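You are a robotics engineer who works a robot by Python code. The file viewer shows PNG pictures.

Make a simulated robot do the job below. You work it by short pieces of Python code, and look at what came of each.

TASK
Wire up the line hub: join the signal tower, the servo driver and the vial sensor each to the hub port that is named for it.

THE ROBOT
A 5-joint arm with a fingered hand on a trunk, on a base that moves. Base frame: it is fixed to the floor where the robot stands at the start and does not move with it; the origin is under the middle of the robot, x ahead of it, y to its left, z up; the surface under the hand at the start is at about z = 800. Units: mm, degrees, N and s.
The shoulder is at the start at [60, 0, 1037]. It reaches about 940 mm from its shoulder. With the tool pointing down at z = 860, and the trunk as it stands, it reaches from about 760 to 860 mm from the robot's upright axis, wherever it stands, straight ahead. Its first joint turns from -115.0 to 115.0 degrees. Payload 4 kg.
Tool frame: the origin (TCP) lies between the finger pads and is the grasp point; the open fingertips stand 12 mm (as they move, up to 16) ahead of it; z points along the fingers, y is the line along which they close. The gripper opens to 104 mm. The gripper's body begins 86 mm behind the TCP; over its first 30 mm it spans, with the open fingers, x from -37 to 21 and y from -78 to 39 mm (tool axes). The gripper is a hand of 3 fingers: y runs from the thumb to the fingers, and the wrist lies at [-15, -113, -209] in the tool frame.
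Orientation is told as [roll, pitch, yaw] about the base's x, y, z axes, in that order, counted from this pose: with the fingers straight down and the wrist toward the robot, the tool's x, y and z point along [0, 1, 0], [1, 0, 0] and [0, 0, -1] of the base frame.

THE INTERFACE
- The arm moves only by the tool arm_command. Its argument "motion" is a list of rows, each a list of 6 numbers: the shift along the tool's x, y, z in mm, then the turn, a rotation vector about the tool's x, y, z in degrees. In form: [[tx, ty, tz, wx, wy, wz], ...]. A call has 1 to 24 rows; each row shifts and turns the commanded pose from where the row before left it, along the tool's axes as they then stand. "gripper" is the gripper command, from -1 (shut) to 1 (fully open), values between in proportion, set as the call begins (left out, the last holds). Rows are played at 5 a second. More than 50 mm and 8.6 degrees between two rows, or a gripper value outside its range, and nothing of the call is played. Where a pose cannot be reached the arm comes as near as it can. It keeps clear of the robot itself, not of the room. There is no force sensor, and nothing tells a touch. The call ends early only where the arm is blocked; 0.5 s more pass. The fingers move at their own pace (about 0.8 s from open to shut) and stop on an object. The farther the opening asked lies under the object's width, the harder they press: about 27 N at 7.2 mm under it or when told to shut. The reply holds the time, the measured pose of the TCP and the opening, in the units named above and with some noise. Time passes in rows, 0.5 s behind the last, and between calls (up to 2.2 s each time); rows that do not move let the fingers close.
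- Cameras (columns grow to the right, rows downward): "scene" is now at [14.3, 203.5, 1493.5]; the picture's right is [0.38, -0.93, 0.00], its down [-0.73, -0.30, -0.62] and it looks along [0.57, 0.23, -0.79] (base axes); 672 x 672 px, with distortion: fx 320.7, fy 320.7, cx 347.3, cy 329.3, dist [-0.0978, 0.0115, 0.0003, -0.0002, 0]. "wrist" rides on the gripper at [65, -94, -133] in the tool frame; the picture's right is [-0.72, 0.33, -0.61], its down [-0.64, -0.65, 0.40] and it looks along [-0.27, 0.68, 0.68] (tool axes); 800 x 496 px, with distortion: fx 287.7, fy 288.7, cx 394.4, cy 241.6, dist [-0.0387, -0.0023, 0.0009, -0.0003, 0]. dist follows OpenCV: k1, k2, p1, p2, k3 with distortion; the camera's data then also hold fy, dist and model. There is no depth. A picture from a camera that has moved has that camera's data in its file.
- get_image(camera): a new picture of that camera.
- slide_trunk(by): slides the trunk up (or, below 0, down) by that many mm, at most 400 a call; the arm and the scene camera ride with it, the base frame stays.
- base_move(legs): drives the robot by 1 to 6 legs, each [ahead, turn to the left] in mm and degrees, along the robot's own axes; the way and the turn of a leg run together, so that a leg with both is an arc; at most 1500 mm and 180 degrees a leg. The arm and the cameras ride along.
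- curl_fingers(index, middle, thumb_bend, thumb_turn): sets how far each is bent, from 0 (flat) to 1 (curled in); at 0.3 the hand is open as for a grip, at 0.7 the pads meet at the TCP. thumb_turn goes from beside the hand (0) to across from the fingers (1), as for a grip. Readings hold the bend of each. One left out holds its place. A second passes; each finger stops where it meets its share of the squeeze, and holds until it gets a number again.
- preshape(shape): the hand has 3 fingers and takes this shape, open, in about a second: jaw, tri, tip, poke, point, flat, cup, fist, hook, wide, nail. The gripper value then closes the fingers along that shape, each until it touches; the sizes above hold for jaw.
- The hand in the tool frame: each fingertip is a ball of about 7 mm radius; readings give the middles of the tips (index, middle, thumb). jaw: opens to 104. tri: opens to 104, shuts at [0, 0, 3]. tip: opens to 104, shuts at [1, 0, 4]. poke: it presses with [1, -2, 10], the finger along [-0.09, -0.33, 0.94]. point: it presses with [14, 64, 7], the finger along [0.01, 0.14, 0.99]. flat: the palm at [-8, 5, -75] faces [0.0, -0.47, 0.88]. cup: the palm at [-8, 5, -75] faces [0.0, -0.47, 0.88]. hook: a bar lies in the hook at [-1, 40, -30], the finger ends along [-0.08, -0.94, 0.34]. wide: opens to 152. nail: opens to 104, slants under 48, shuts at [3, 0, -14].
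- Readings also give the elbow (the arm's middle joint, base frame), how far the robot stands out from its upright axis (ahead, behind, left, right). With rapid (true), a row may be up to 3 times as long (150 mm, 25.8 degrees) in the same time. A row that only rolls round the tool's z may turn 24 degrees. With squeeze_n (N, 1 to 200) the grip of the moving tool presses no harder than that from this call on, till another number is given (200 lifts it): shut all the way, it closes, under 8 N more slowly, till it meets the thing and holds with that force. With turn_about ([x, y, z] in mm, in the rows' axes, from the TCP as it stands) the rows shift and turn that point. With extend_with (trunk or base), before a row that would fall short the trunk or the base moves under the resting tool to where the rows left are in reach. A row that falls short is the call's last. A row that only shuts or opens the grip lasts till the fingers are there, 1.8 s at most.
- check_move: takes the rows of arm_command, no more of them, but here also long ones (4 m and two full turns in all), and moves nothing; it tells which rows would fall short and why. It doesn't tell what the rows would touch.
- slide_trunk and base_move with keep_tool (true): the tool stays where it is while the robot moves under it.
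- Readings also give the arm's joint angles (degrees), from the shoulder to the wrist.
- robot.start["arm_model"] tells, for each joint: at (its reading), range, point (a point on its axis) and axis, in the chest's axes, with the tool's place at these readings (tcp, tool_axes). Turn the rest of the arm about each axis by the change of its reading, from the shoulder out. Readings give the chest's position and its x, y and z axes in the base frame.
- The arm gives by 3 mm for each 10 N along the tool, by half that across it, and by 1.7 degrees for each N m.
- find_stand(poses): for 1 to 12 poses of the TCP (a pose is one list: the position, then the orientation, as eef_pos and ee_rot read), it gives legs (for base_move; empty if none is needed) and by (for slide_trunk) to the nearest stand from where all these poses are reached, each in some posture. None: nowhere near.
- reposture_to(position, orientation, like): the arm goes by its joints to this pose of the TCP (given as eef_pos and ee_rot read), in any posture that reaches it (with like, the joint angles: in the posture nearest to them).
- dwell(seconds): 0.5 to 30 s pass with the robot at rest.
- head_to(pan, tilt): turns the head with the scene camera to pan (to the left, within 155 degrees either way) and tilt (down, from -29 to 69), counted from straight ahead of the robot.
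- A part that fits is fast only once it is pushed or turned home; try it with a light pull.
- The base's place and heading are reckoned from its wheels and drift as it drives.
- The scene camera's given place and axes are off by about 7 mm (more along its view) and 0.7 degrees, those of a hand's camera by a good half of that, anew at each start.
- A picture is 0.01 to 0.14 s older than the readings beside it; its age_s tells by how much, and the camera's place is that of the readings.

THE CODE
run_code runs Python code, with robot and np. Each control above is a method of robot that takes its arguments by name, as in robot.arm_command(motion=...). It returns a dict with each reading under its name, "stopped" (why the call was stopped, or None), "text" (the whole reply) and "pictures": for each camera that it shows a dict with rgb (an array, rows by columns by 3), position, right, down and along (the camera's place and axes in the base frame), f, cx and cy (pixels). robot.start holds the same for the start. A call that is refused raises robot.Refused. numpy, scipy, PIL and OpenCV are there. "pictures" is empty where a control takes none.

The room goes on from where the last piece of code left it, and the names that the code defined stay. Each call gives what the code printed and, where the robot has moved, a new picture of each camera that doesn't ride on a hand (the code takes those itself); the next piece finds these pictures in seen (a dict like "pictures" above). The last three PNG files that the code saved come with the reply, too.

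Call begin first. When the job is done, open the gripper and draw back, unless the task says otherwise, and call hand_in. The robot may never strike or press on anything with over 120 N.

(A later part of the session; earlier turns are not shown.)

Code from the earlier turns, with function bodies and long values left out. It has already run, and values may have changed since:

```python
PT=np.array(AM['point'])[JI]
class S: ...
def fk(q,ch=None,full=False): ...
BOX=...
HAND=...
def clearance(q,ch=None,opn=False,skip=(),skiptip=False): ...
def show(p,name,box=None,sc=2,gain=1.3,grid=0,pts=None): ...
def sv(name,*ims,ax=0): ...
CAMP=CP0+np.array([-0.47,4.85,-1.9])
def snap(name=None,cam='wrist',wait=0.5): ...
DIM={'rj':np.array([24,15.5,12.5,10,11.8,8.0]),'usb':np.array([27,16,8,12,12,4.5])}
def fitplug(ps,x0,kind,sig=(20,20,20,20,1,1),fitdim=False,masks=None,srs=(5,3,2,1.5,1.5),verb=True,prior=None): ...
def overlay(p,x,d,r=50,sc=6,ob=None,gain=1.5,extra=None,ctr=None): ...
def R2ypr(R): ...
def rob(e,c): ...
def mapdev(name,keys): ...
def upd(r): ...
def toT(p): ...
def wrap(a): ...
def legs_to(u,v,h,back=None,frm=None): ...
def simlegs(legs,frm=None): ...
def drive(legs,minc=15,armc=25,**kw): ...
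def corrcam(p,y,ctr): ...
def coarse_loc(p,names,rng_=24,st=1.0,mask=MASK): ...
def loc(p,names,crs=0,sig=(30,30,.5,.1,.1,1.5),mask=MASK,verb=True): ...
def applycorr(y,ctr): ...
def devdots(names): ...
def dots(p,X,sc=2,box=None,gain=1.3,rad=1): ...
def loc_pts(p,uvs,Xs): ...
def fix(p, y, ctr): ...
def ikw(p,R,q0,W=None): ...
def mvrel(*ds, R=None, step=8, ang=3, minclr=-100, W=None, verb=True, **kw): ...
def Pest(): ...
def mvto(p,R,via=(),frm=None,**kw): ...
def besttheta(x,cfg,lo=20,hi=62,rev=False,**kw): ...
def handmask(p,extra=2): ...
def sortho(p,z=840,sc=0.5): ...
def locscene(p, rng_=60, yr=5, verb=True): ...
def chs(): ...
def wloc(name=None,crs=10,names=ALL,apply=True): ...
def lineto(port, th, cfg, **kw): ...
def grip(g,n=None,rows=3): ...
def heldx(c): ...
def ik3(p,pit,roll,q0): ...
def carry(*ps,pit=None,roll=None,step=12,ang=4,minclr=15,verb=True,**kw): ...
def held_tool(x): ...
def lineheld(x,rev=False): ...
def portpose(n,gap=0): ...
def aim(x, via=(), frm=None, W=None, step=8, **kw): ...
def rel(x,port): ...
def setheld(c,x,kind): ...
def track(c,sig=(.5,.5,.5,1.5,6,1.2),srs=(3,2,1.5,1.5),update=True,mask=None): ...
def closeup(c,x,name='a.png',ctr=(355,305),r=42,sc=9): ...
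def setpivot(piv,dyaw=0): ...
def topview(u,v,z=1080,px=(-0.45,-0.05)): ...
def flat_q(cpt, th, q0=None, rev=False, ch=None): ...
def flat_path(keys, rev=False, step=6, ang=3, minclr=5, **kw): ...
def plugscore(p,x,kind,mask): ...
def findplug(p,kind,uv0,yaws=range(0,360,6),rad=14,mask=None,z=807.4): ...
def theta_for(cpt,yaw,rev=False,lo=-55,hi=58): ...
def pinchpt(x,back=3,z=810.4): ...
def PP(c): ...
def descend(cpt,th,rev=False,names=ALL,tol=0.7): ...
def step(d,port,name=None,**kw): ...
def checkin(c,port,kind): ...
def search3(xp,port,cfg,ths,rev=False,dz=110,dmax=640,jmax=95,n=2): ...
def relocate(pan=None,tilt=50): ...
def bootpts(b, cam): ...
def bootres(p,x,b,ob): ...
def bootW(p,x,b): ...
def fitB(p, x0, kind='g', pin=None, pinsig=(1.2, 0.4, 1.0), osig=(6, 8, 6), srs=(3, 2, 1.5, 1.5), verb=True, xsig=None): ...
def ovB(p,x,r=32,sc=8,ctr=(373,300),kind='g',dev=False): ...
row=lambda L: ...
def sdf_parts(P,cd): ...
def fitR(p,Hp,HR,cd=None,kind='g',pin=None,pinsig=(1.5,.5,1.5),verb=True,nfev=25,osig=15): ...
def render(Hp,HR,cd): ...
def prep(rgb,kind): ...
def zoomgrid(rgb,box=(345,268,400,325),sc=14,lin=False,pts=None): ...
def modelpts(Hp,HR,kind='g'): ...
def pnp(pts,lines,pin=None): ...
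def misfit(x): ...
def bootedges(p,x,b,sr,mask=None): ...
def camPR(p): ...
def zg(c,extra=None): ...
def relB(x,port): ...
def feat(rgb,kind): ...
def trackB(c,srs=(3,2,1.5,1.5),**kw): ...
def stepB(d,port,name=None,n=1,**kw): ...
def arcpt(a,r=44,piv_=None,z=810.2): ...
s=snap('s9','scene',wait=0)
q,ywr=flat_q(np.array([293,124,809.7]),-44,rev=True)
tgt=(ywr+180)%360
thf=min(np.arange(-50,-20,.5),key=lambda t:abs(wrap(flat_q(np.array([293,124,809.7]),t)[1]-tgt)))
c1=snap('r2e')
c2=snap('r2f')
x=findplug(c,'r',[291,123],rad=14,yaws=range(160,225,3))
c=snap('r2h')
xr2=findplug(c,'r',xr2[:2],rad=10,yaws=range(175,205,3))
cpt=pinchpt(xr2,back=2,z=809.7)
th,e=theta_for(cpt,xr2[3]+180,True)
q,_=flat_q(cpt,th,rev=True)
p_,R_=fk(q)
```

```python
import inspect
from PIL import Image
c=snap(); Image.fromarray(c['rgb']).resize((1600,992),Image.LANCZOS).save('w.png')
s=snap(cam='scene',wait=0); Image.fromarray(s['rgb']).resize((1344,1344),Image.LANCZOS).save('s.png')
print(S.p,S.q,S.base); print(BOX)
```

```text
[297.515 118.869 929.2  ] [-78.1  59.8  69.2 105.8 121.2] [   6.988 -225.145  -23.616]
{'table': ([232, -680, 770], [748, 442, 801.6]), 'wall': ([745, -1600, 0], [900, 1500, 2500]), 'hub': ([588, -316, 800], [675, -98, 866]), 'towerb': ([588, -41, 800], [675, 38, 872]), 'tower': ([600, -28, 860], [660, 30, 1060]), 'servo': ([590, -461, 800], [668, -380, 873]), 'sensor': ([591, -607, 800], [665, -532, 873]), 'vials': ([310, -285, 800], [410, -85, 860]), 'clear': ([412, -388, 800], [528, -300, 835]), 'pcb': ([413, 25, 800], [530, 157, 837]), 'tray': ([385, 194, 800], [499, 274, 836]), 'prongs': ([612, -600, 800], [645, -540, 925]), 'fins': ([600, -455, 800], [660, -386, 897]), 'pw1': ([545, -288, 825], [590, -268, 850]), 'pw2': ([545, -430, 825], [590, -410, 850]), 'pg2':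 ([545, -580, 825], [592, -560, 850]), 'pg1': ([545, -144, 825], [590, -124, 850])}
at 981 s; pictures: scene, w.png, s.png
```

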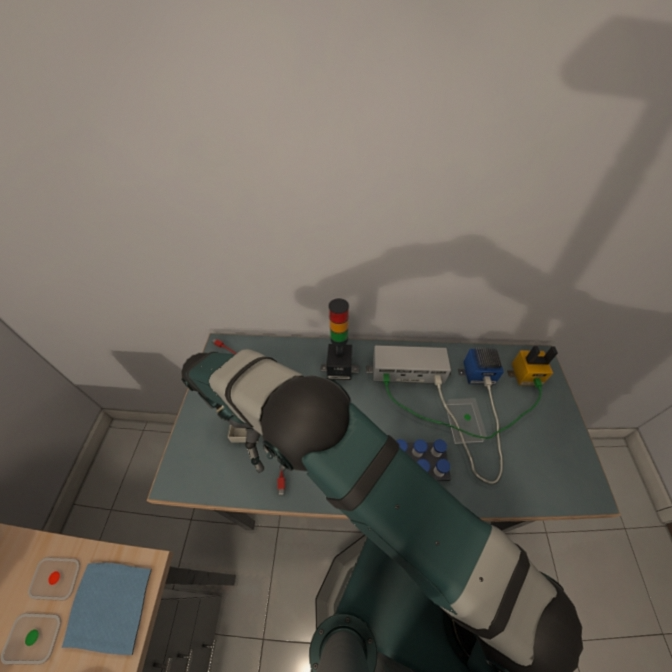

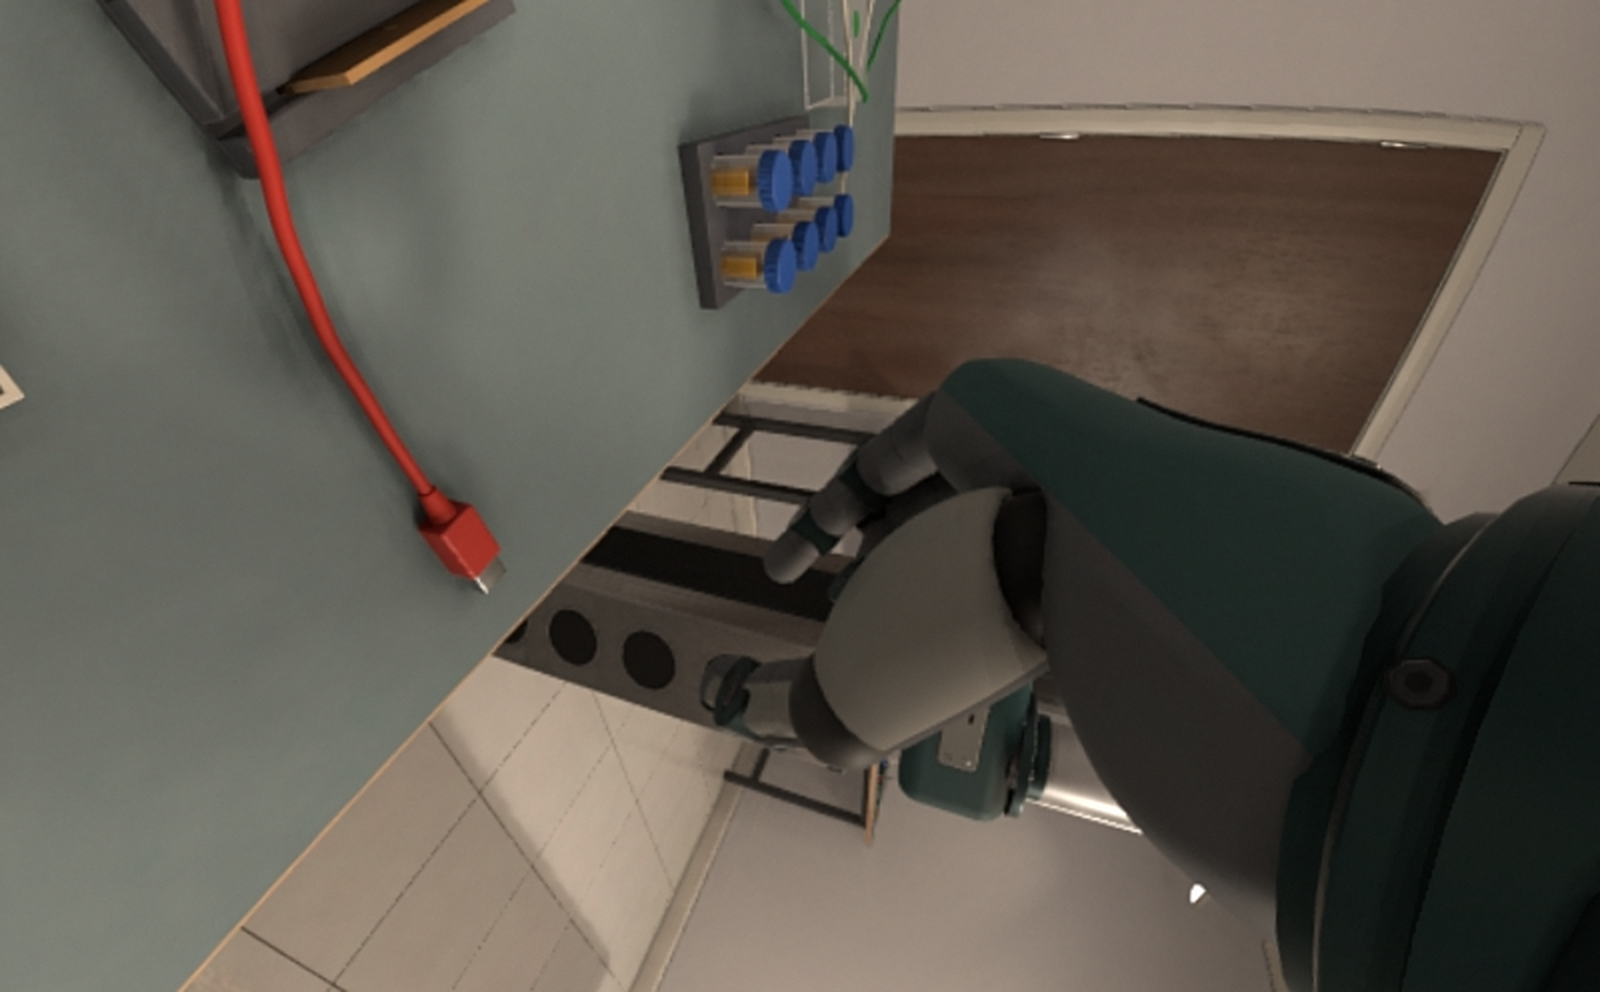

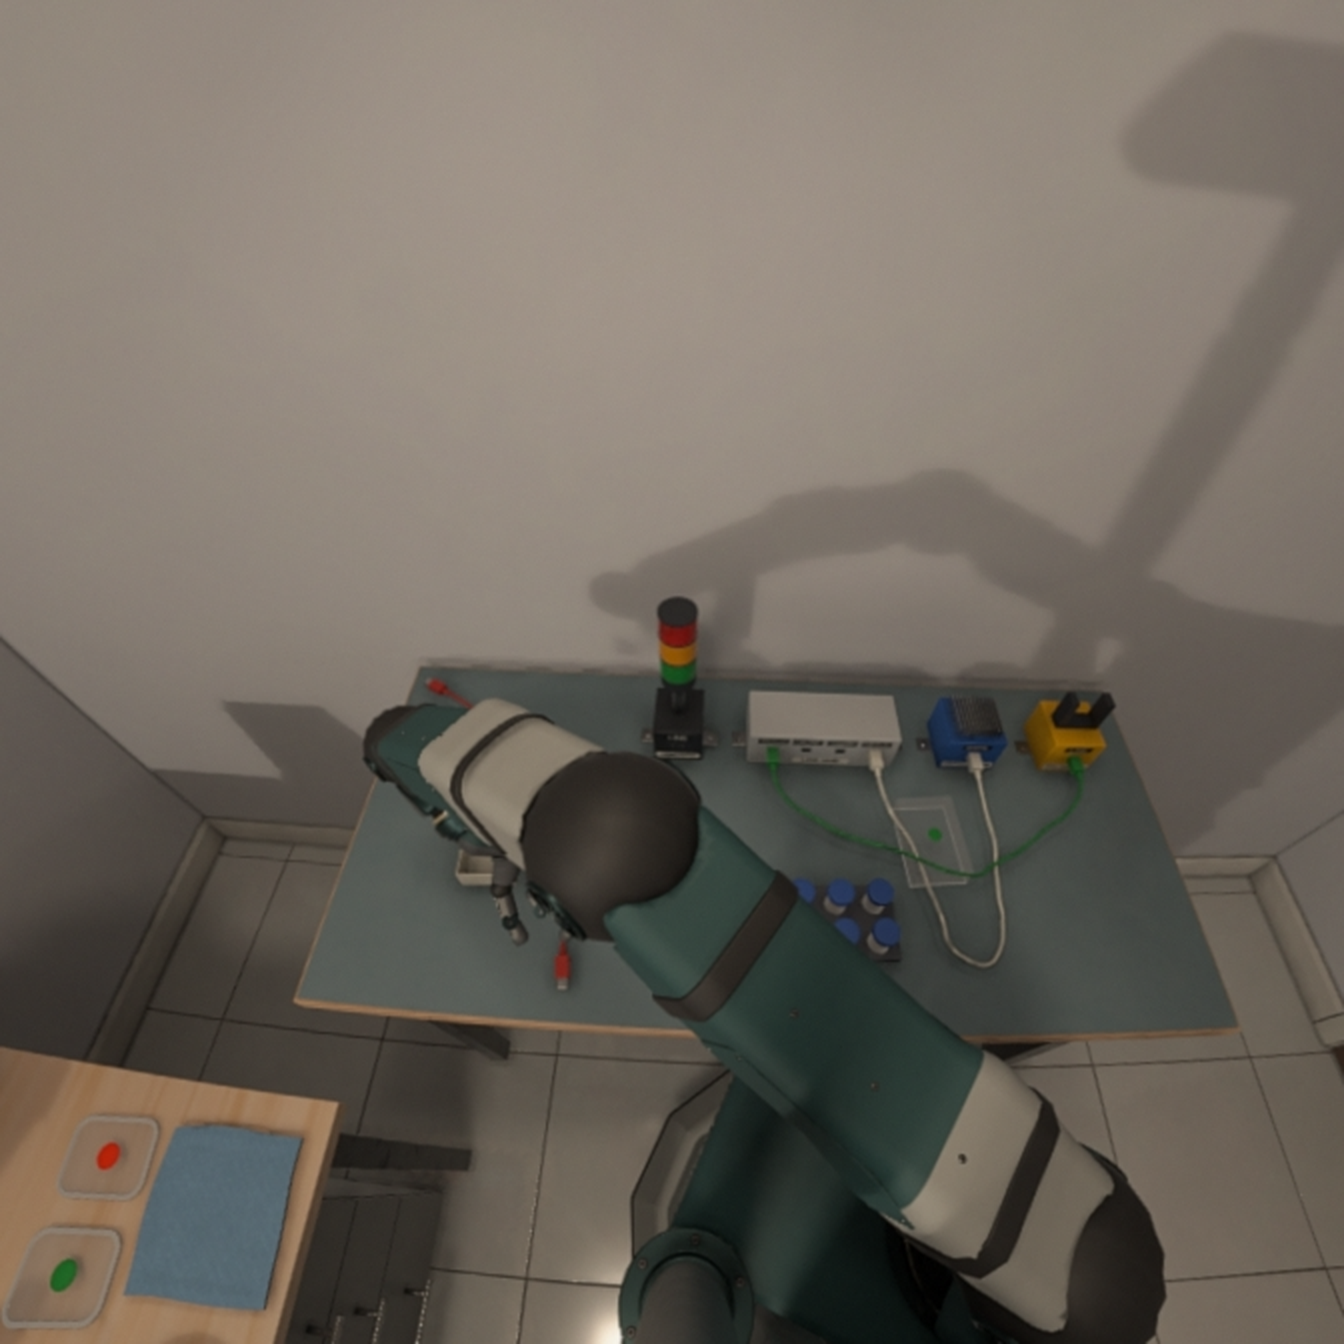

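```python
x,_,_=fitplug([c],xr2,'r',sig=(5,5,.15,8,.3,.3),masks=[handmask(c)],srs=(4,3,2,1.5,1.5))
print(xr2,x); cpt=pinchpt(x,back=2,z=809.7); print(cpt,theta_for(cpt,x[3]+180,True))
print(theta_for(cpt,x[3],True))
for th in (-50,-48,-46,-45,-44,-42):
    try:
        q,yw=flat_q(cpt,th,S.q,True); p,R=fk(q); print(th,q.round(1),'yaw',round(yw,1),clearance(q,skiptip=True),clearance(q,skiptip=True,skip=('table',)),'cam',(p+R@np.array([65,-94,-133])).round(0))
    except Exception as e: print(th,e)
print(HAND)
```

```text
plug [293.81  117.955 807.432 189.425   0.204   0.338] sd [0.14  0.103 0.145 0.263 0.252 0.277]  n [156] rms 0.55
[293.611 117.787 807.45  189.172   0.015   0.171] [293.81  117.955 807.432 189.425   0.204   0.338]
[295.783 118.283 809.7  ] (np.float64(-50.0), np.float64(0.01481816383764567))
(np.float64(58.0), np.float64(65.39982324895054))
-50 [-77.6  79.3  54.1 105.7 116.8] yaw 9.4 (np.float64(-11.4), 'tray', 13) (np.float64(-11.4), 'tray', 13) cam [425. 235. 847.]
-48 [-77.7  77.7  56.5 103.5 118.5] yaw 8.7 (np.float64(-6.3), 'tray', 13) (np.float64(-6.3), 'tray', 13) cam [425. 233. 852.]
-46 [-77.8  76.2  58.8 101.3 120.2] yaw 7.9 (np.float64(-1.2), 'tray', 13) (np.float64(-1.2), 'tray', 13) cam [425. 231. 857.]
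-45 [-77.9  75.4  60.  100.2 121. ] yaw 7.4 (np.float64(1.3), 'tray', 13) (np.float64(1.3), 'tray', 13) cam [425. 230. 860.]
-44 [-78.   74.7  61.   99.2 121.9] yaw 7.0 (np.float64(3.8), 'tray', 13) (np.float64(3.8), 'tray', 13) cam [425. 229. 862.]
-42 [-78.1  73.3  63.1  97.1 123.8] yaw 6.1 (np.float64(8.8), 'tray', 13) (np.float64(8.8), 'tray', 13) cam [425. 226. 867.]
[([0, 0, 3], 8), ([0, -24, -20], 11), ([0, -36, -50], 14), ([0, -42, -80], 24), ([2, 22, -12], 9), ([-10, 4, -36], 11), ([-3, 35, -36], 14), ([-3, 28, -70], 20), ([-6, 0, -100], 30), ([-8, -45, -110], 32), ([-10, -45, -140], 42), ([-12, -80, -170], 48), ([-15, -113, -209], 58), ([65, -90, -135], 24), ([35, -80, -145], 20)]
at 981 s; pictures: none, as the robot has not moved
```

```python
th=-45
BOX['tray']=([385,194,800],[499,274,826])
c=descend(cpt,th,True,names=None)
BOX['tray']=([385,194,800],[499,274,836])
x,_,_=fitplug([c],x,'r',sig=(5,5,.15,8,.3,.3),masks=[handmask(c)],srs=(4,3,2,1.5,1.5))
print('pinch err',pinchpt(x,back=2,z=809.7)-PP(c))
S.kind='r'
closeup(c,x,'a.png',ctr=(370,310),r=44,sc=9); show(c,'b.png',sc=1.5)
```

```text
flat: pinch [294.403 118.092 824.796] yaw 7.5 clr (np.float64(28.1), 'tray', 13) gap 32.0
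at hover [  1.003   0.038 -15.429]
near [-0.166 -0.885 -1.9  ]
down [-0.485  0.083 -0.134]
plug [292.824 117.991 807.415 188.59    0.287   0.409] sd [0.372 0.272 0.129 0.563 0.224 0.277]  n [89] rms 0.51
pinch err [-1.466  0.091 -0.134]
at 987 s; pictures: scene, a.png, b.png
```

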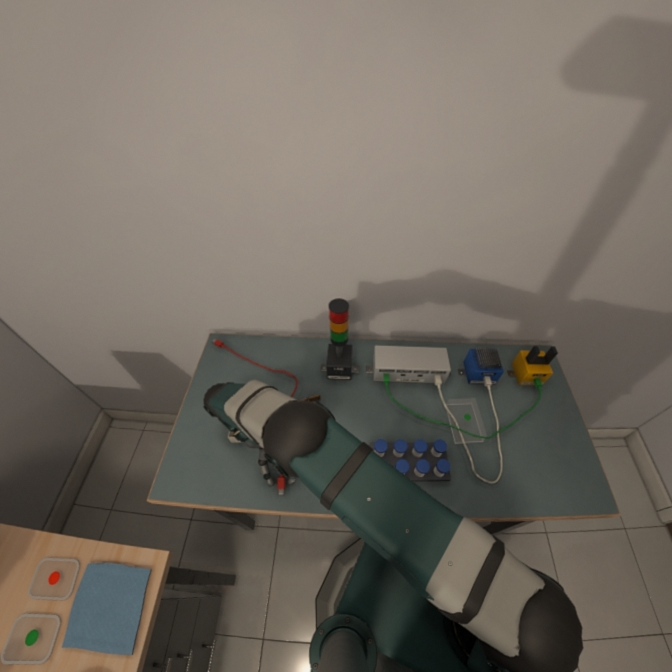

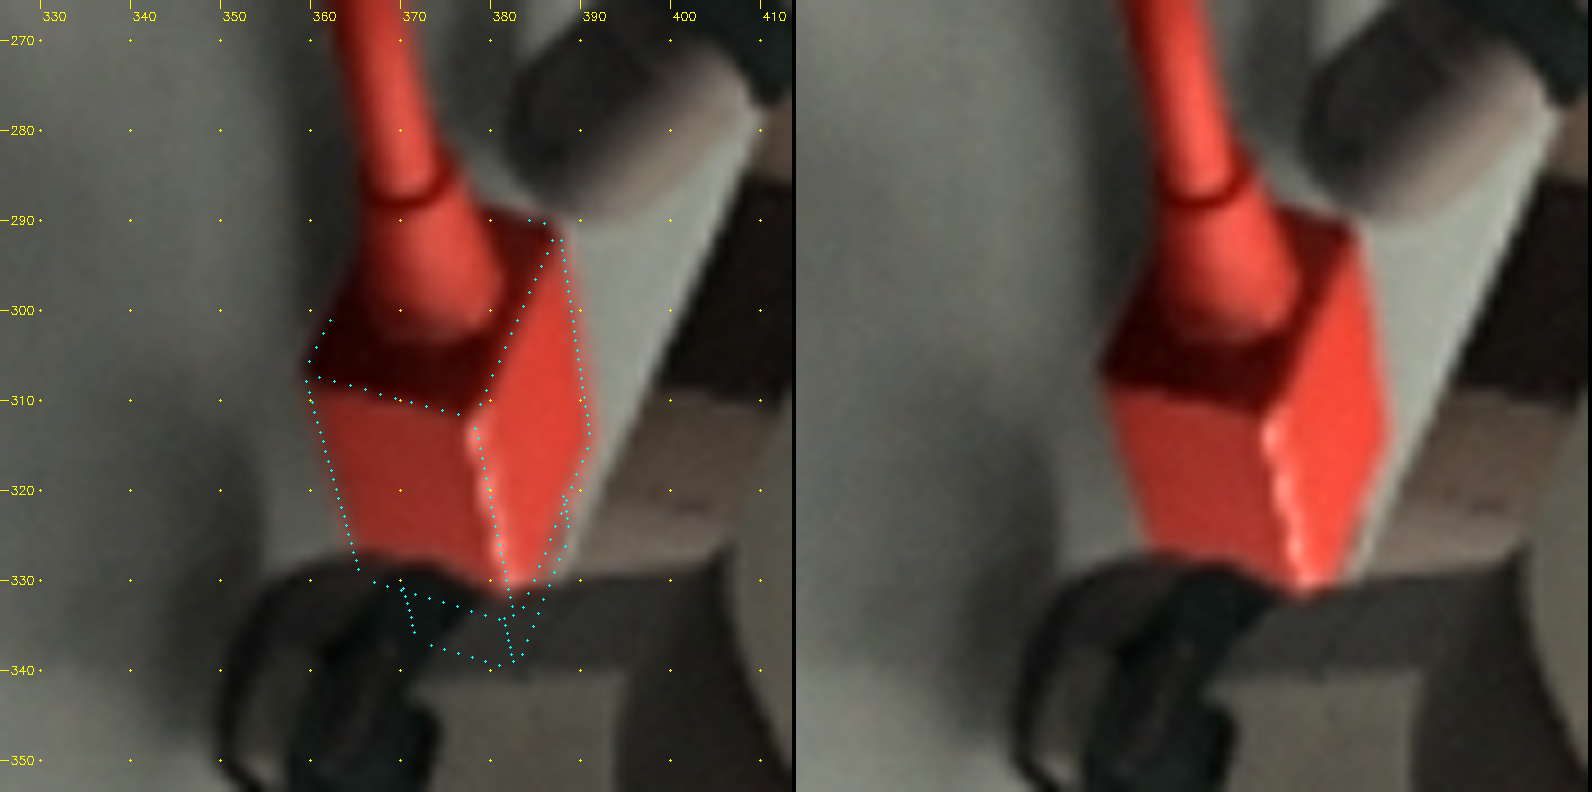

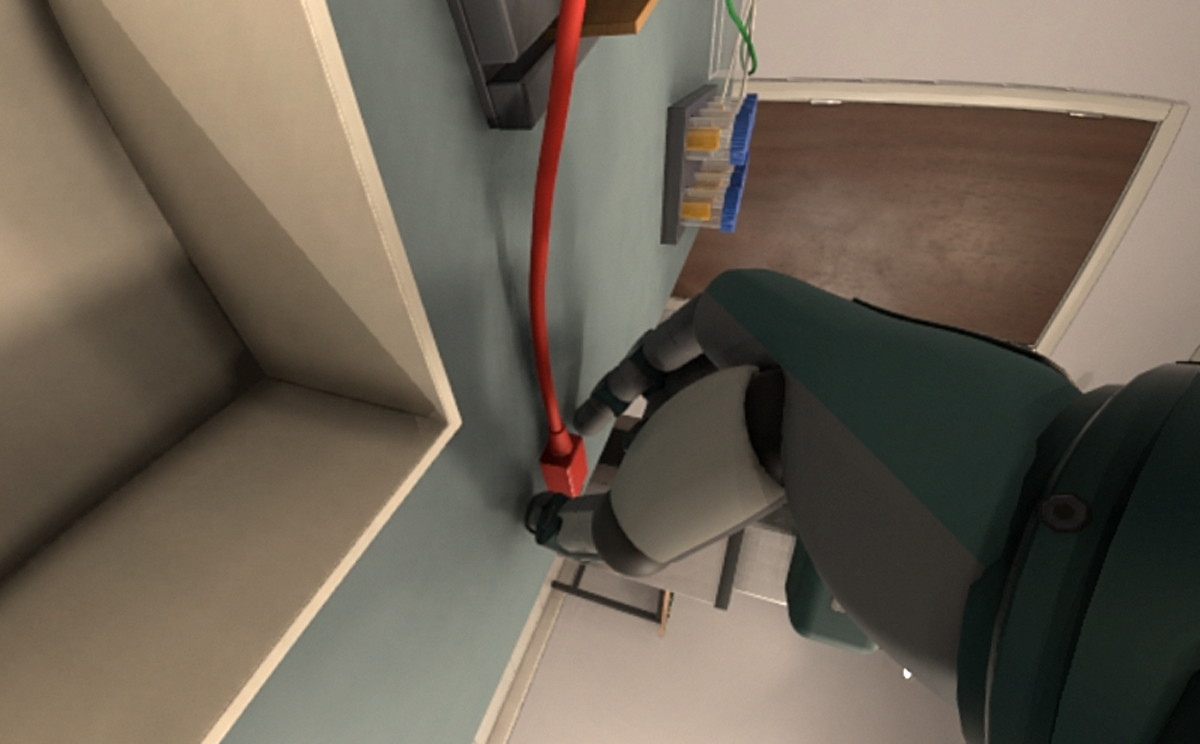

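```python
mvrel([-0.9,0,0],verb=False)
c0=snap(); x0,_,_=fitplug([c0],x,'r',sig=(5,5,.15,8,.3,.3),masks=[handmask(c0)],srs=(3,2,1.5,1.5))
grip(-1,6,rows=8); grip(-1,10,rows=3)
c=snap(); S.th=45; S.cfg='B'; S.kind='r'; S.ring=1
camPR(c)
x=fitB(c,x0,'r',pin=None)
setheld(c,x,'r'); S.prevB=None
closeup(c,x,'a.png',ctr=(372,310),r=44,sc=9)
```

```text
plug [293.363 118.77  807.391 188.644   0.393   0.396] sd [0.354 0.268 0.129 0.626 0.231 0.277]  n [87] rms 0.53
grip -1 6 gap 12.5 [[0.3, 12.7, 3.7], [-8.0, -3.0, -53.0], [-0.1, -14.9, 3.1]] None
grip -1 10 gap 12.3 [[0.6, 11.2, 3.7], [-7.5, -3.3, -54.4], [-0.1, -14.9, 3.1]] None
x [294.98 119.76 808.25 190.64   1.29  -0.22] sd [0.94 0.82 0.39 0.58 0.41 0.94] n 57 34 rms 0.55 pin [-1.24 -0.29  1.24] rel [ 3.   1.5 -0.3] nose in tool [-14.53  -0.39  20.72]
held [ 0.604 -1.551  4.792] rel to nominal [ 3.035  1.468 -0.335] pinch in plug [-0.78  -0.267  1.214]
at 993 s; pictures: scene, a.png
```

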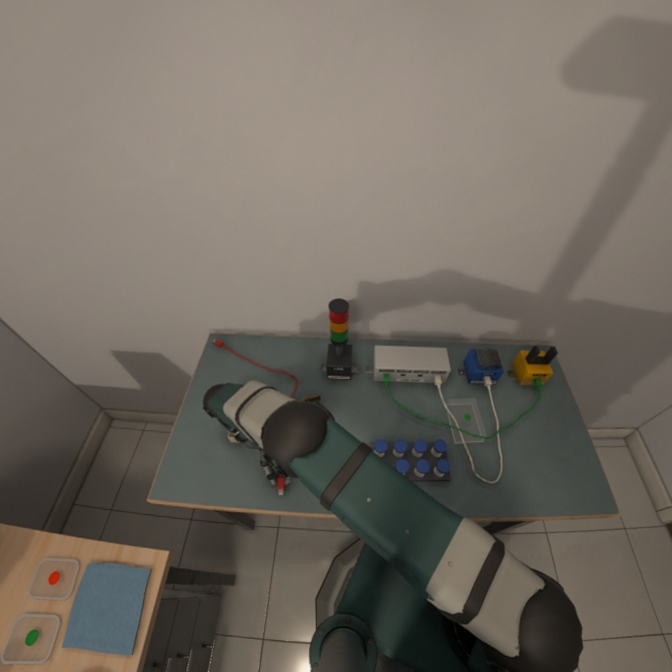

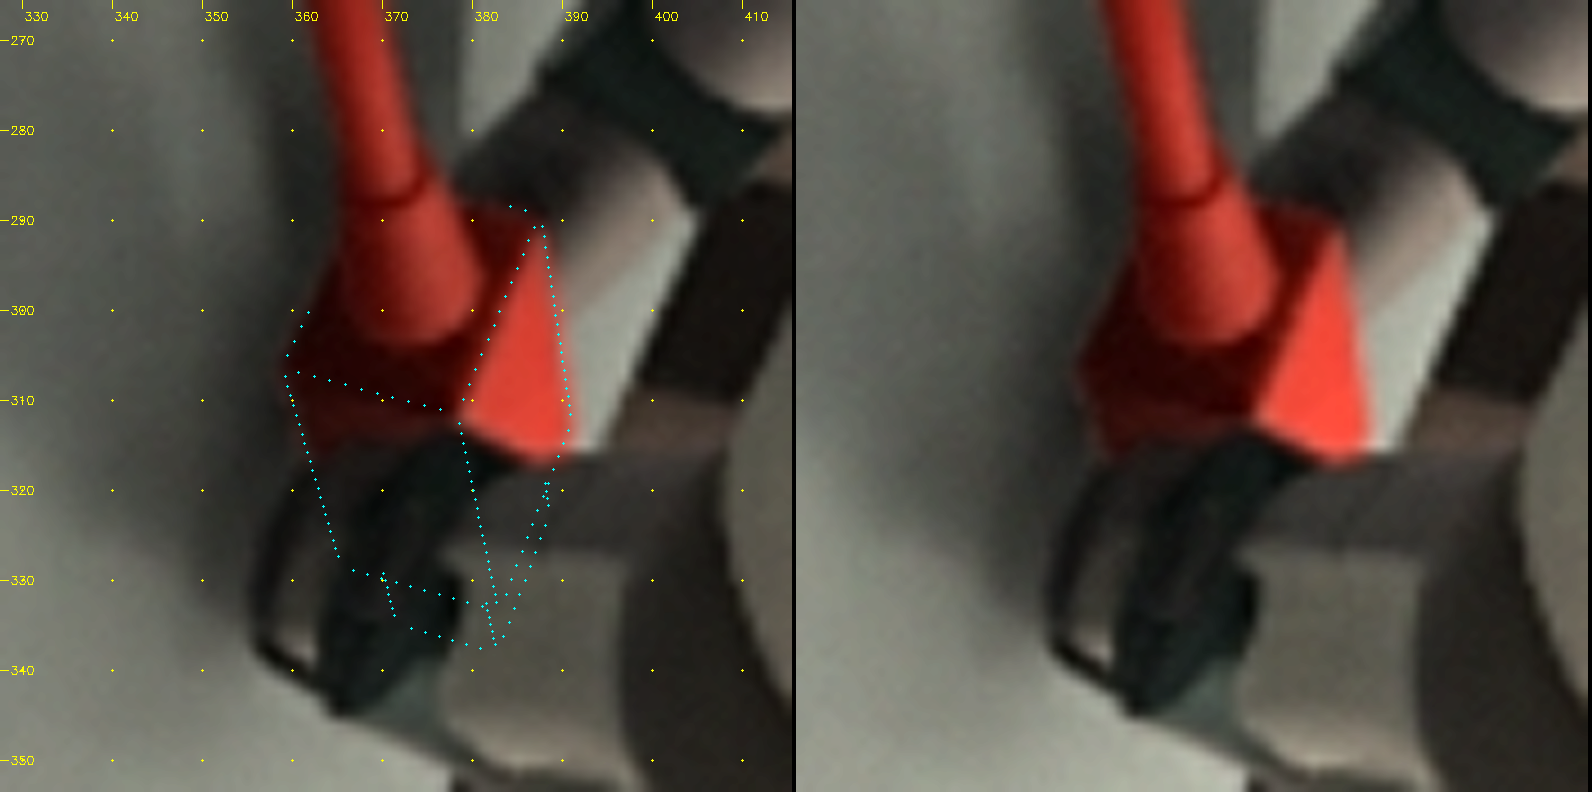

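```python
xx,_,_=fitplug([c],x0,'r',sig=(1,1,.1,3,.3,.3),masks=[handmask(c)],srs=(1.5,1.5))
setheld(c,xx,'r'); setheld(c,x0,'r')
S.pinB=np.array([-2.6,0,2.0])
q=S.q.copy(); print(q,q[1:4].sum(), 'shoulder',(S.cp+S.cR@PT[1]))
for p,pit,roll in [((297,119,900),235.6,121),((330,119,940),210,77),((350,119,960),180,32),((380,119,960),150,-15),((400,119,960),124.5,-58.5)]:
    try:
        q=ik3(np.array(p,float),pit,roll,q); pp,R=fk(q); print(p,q.round(0),'plug ypr',R2ypr(R@S.HR).round(0),'cable dir',(-(R@S.HR)[:,0]).round(2),'y',R[:,1].round(2),clearance(q,skiptip=True))
    except Exception as e: print(p,e)
```

```text
plug [292.652 117.924 807.439 187.708   0.504   0.433] sd [0.298 0.227 0.093 0.996 0.286 0.277]  n [51] rms 0.39
held [-0.615 -0.036  7.177] rel to nominal [0.108 0.675 0.314] pinch in plug [-3.31  -1.796  2.031]
held [-0.006 -0.781  6.631] rel to nominal [1.045 0.566 0.279] pinch in plug [-2.505 -1.013  2.084]
[-78.   75.4  60.  100.4 121. ] 235.8 shoulder [  61.923 -249.273 1147.602]
(297, 119, 900) [-78.  64.  67. 105. 121.] plug ypr [-171.    1.    0.] cable dir [0.99 0.15 0.01] y [ 0.13 -0.99 -0.  ] (np.float64(89.5), 'tray', 13)
(330, 119, 940) [-73.  47.  84.  79.  77.] plug ypr [-145.    7.  -38.] cable dir [0.82 0.57 0.12] y [ 0.49 -0.62 -0.61] (np.float64(98.4), 'pcb', 6)
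(350, 119, 960) [-72.  32. 103.  46.  32.] plug ypr [-105.   36.  -46.] cable dir [0.2  0.79 0.58] y [ 0.77  0.22 -0.6 ] (np.float64(117.5), 'pcb', 6)
(380, 119, 960) [-72.  22. 122.   6. -15.] plug ypr [-34.  38.  -9.] cable dir [-0.65  0.44  0.61] y [ 0.49  0.86 -0.14] (np.float64(140.7), 'pcb', 6)
(400, 119, 960) [-74.  24. 137. -36. -58.] plug ypr [4. 1. 0.] cable dir [-1.   -0.07  0.02] y [-0.05  1.    0.  ] (np.float64(141.5), 'pcb', 6)
at 993 s; pictures: none, as the robot has not moved
```

```python
carry((297,119,850),(320,119,920),(360,115,990),step=10,ang=3,minclr=0)
c=snap(); show(c,'b.png',sc=1.5)
s=snap(cam='scene',wait=0); show(s,'s.png',(130,280,450,520),sc=4,gain=1.5)
x=trackB(c)
```

```text
Traceback (most recent call last):
  File "code182", line 1, in <module>
    carry((297,119,850),(320,119,920),(360,115,990),step=10,ang=3,minclr=0)
    ~~~~~^^^^^^^^^^^^^^^^^^^^^^^^^^^^^^^^^^^^^^^^^^^^^^^^^^^^^^^^^^^^^^^^^^
  File "code46", line 13, in carry
    t=(done+L*k/n)/tot; q=ik3(a+(b-a)*k/n,pit0+(pit-pit0)*t,r0+(roll-r0)*t,q); poses.append(fk(q)); c=clearance(q,skiptip=True)
                          ~~~^^^^^^^^^^^^^^^^^^^^^^^^^^^^^^^^^^^^^^^^^^^^^^^^
  File "code46", line 5, in ik3
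    if np.linalg.norm(o.fun)>.3 or (q<RG[:,0]).any() or (q>RG[:,1]).any(): raise Exception('ik3 %s %s'%(q,o.fun))
                                                                           ^^^^^^^^^^^^^^^^^^^^^^^^^^^^^^^^^^^^^^
Exception: ik3 [-72.465  61.601  58.125 116.074 121.   ] [ 0. -0.  0.]
at 993 s; pictures: none, as the robot has not moved
```

```python
carry((297,119,850),(310,119,895),step=10,ang=3,minclr=0)
carry((350,115,985),pit=215,roll=86,step=10,ang=3,minclr=0)
c=snap(); show(c,'b.png',sc=1.5)
s=snap(cam='scene',wait=0); show(s,'s.png',(130,280,450,520),sc=4,gain=1.5)
x=trackB(c)
```

```text
carry p [309.396 118.956 895.6  ] q [-76.7  65.6  64.5 105.6 120.9] clr (np.float64(10.9), 'tray', 13) gap 12.2
carry p [348.951 114.772 984.8  ] q [-70.8  46.8  77.3  91.1  86. ] clr (np.float64(93.9), 'tray', 13) gap 12.3
x [ 344.99  116.21  981.75 -152.64    2.45  -26.55] sd [0.46 0.39 0.37 0.4  0.67 1.13] n 53 34 rms 0.63 pin [-1.23  0.06  1.63] rel [ 2.1 -0.9  4.9] nose in tool [-15.1   -0.41  20.42]
at 999 s; pictures: scene, b.png, s.png
```

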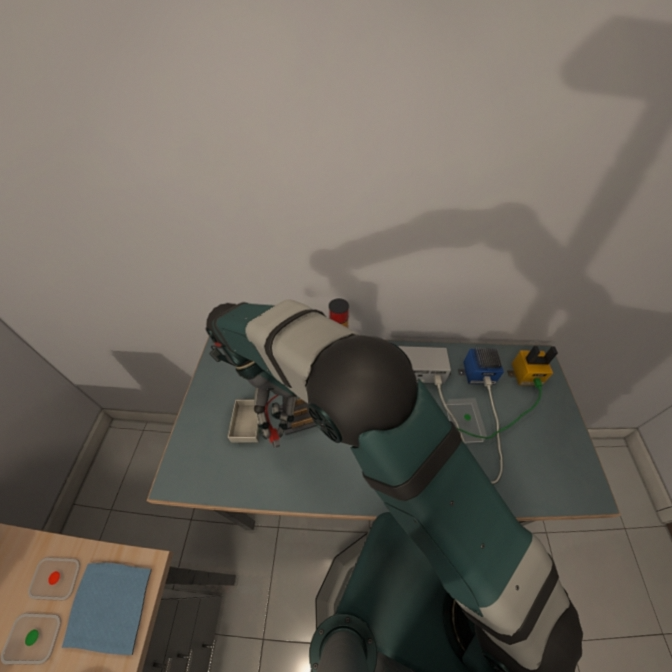

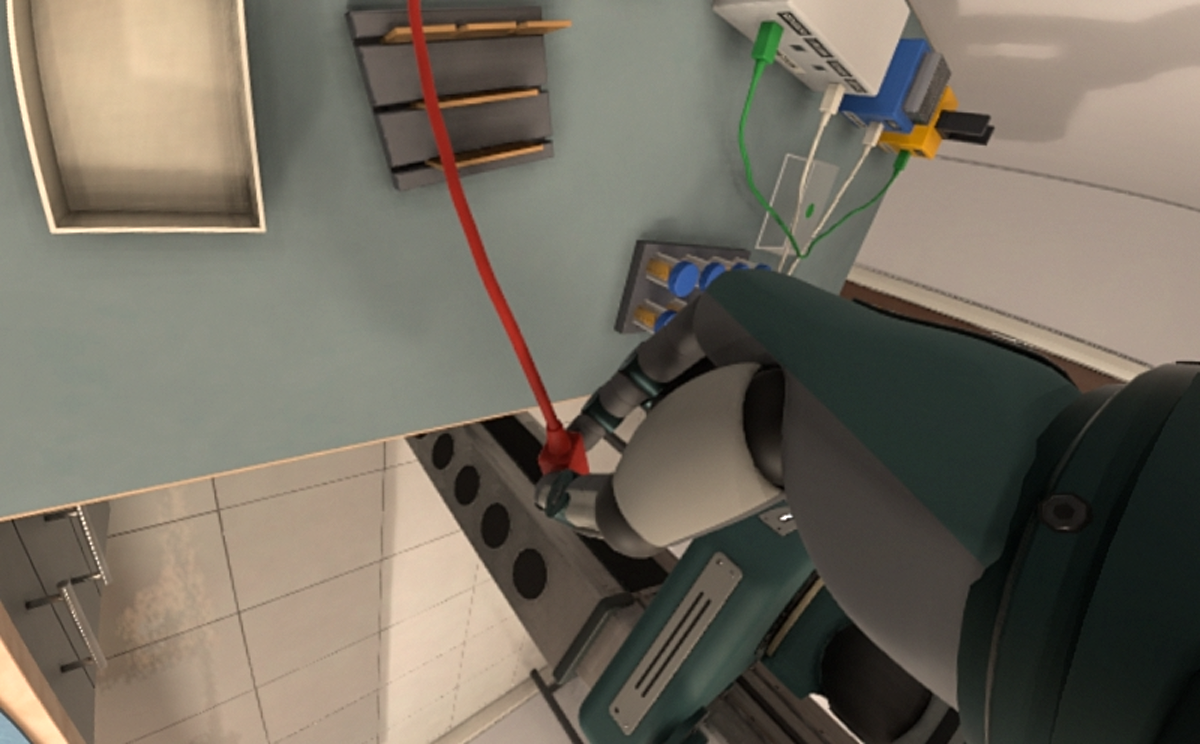

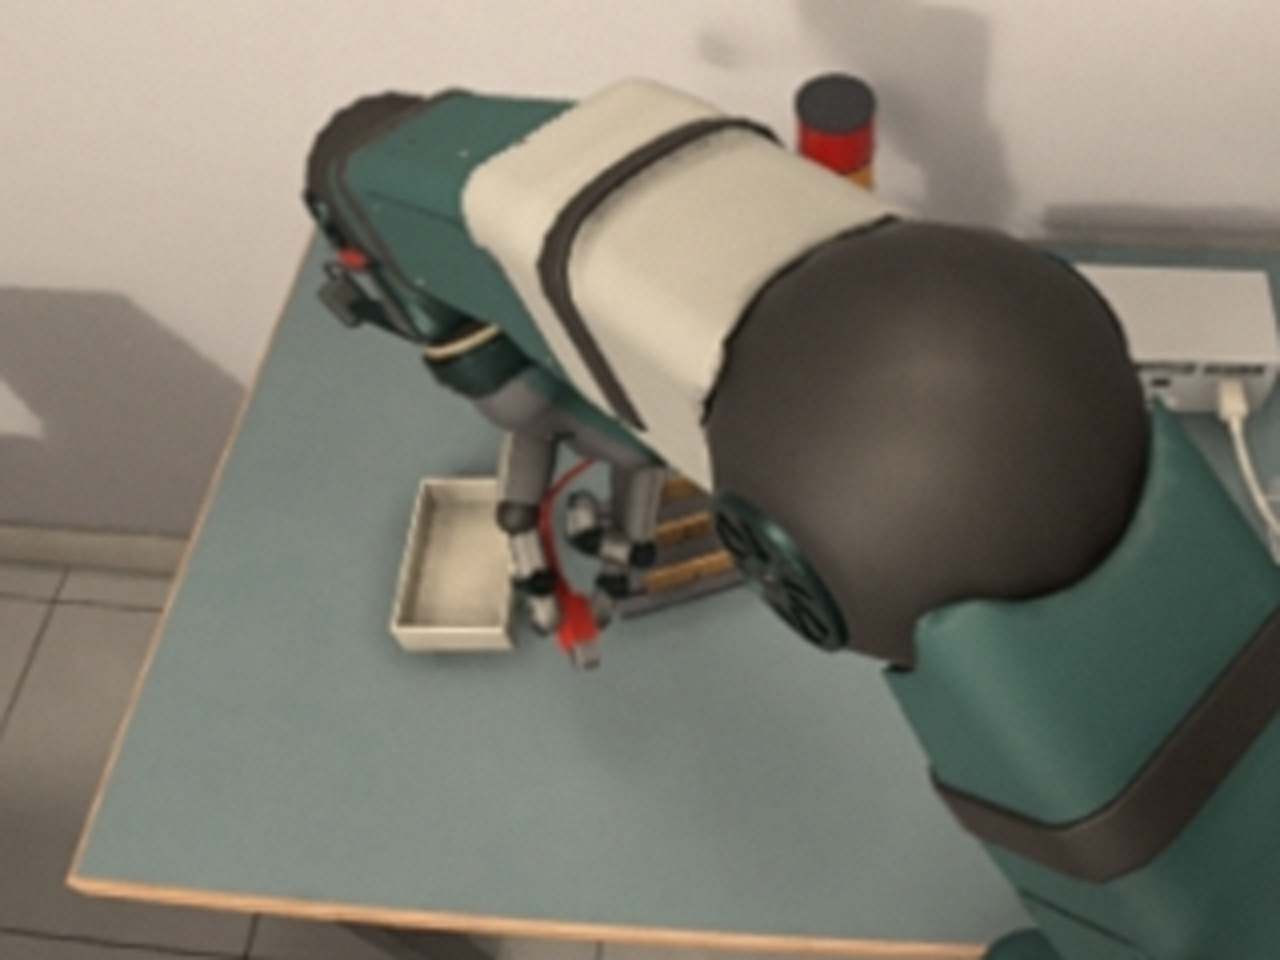

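```python
carry((390,110,1010),pit=180,roll=32,step=10,ang=3,minclr=20)
c=snap(); a=show(c,None,sc=1); x=trackB(c)
carry((420,105,1020),pit=150,roll=-15,step=10,ang=3,minclr=20)
c=snap(); b=show(c,None,sc=1); x=trackB(c); sv('b.png',a,b,ax=1)
s=snap(cam='scene',wait=0); show(s,'s.png',(130,280,450,520),sc=4,gain=1.5)
```

```text
carry p [ 390.958  109.293 1008.6  ] q [-67.3  29.3  97.   53.4  32.1] clr (np.float64(141.7), 'pcb', 6) gap 12.3
x [ 387.62  109.   1005.18 -101.76   35.5   -39.82] sd [0.12 0.38 0.61 0.49 1.77 1.18] n 53 21 rms 0.6 pin [-1.65 -0.42  1.84] rel [ 5.1 -3.9  2.2] nose in tool [-15.96   1.51  19.79]
carry p [ 420.531  104.81  1018.2  ] q [-67.7  17.2 116.2  16.6 -15.1] clr (np.float64(144.9), 'tower', 8) gap 12.3
x [ 421.36  102.69 1015.05  -38.88   15.08  -11.7 ] sd [0.35 0.21 0.47 0.83 1.14 1.38] n 54 28 rms 0.54 pin [-3.1  -0.26  1.95] rel [ -3.  -21.8  -1.8] nose in tool [-21.68  -2.05  14.56]
at 1011 s; pictures: scene, b.png, s.png
```

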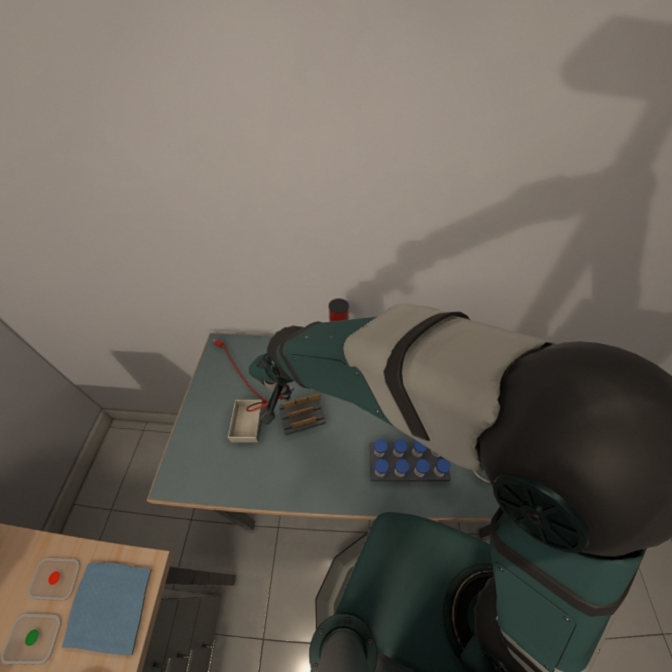

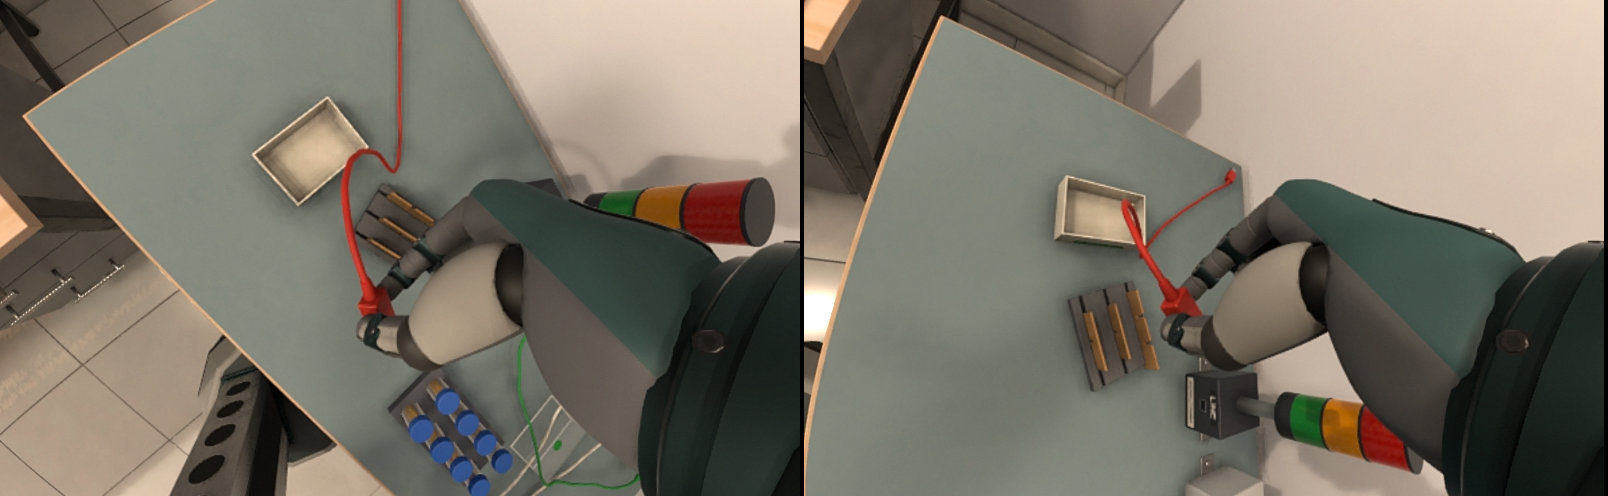

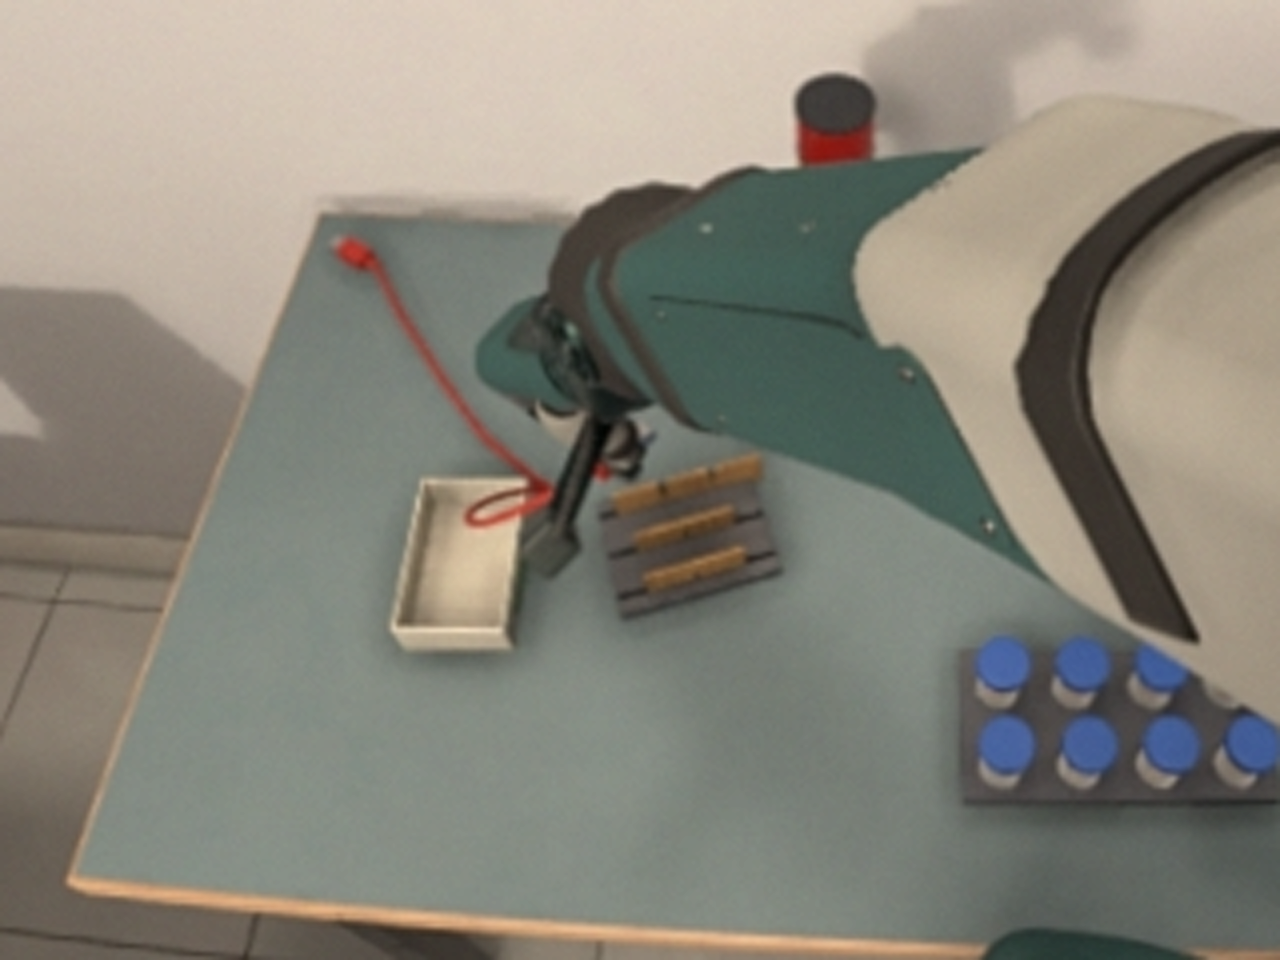

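```python
carry((490,90,1020),(535,45,1020),pit=124.5,roll=-58.5,step=10,ang=3,minclr=20)
c=snap(); show(c,'b.png',sc=1.5); x=trackB(c)
s=snap(cam='scene',wait=0); show(s,'s.png',(130,280,450,520),sc=4,gain=1.5)
```

```text
carry p [ 534.874   46.504 1019.9  ] q [-57.8  20.1 125.6 -20.9 -58.4] clr (np.float64(82.7), 'tower', 6) gap 12.3
x [ 539.88   43.68 1017.14  -15.36  -20.41   -1.51] sd [0.52 0.24 0.24 0.96 0.91 1.27] n 39 33 rms 0.69 pin [-3.06 -0.14  1.76] rel [ -2.4 -21.   -1.5] nose in tool [-21.54  -1.84  14.62]
at 1016 s; pictures: scene, b.png, s.png
```

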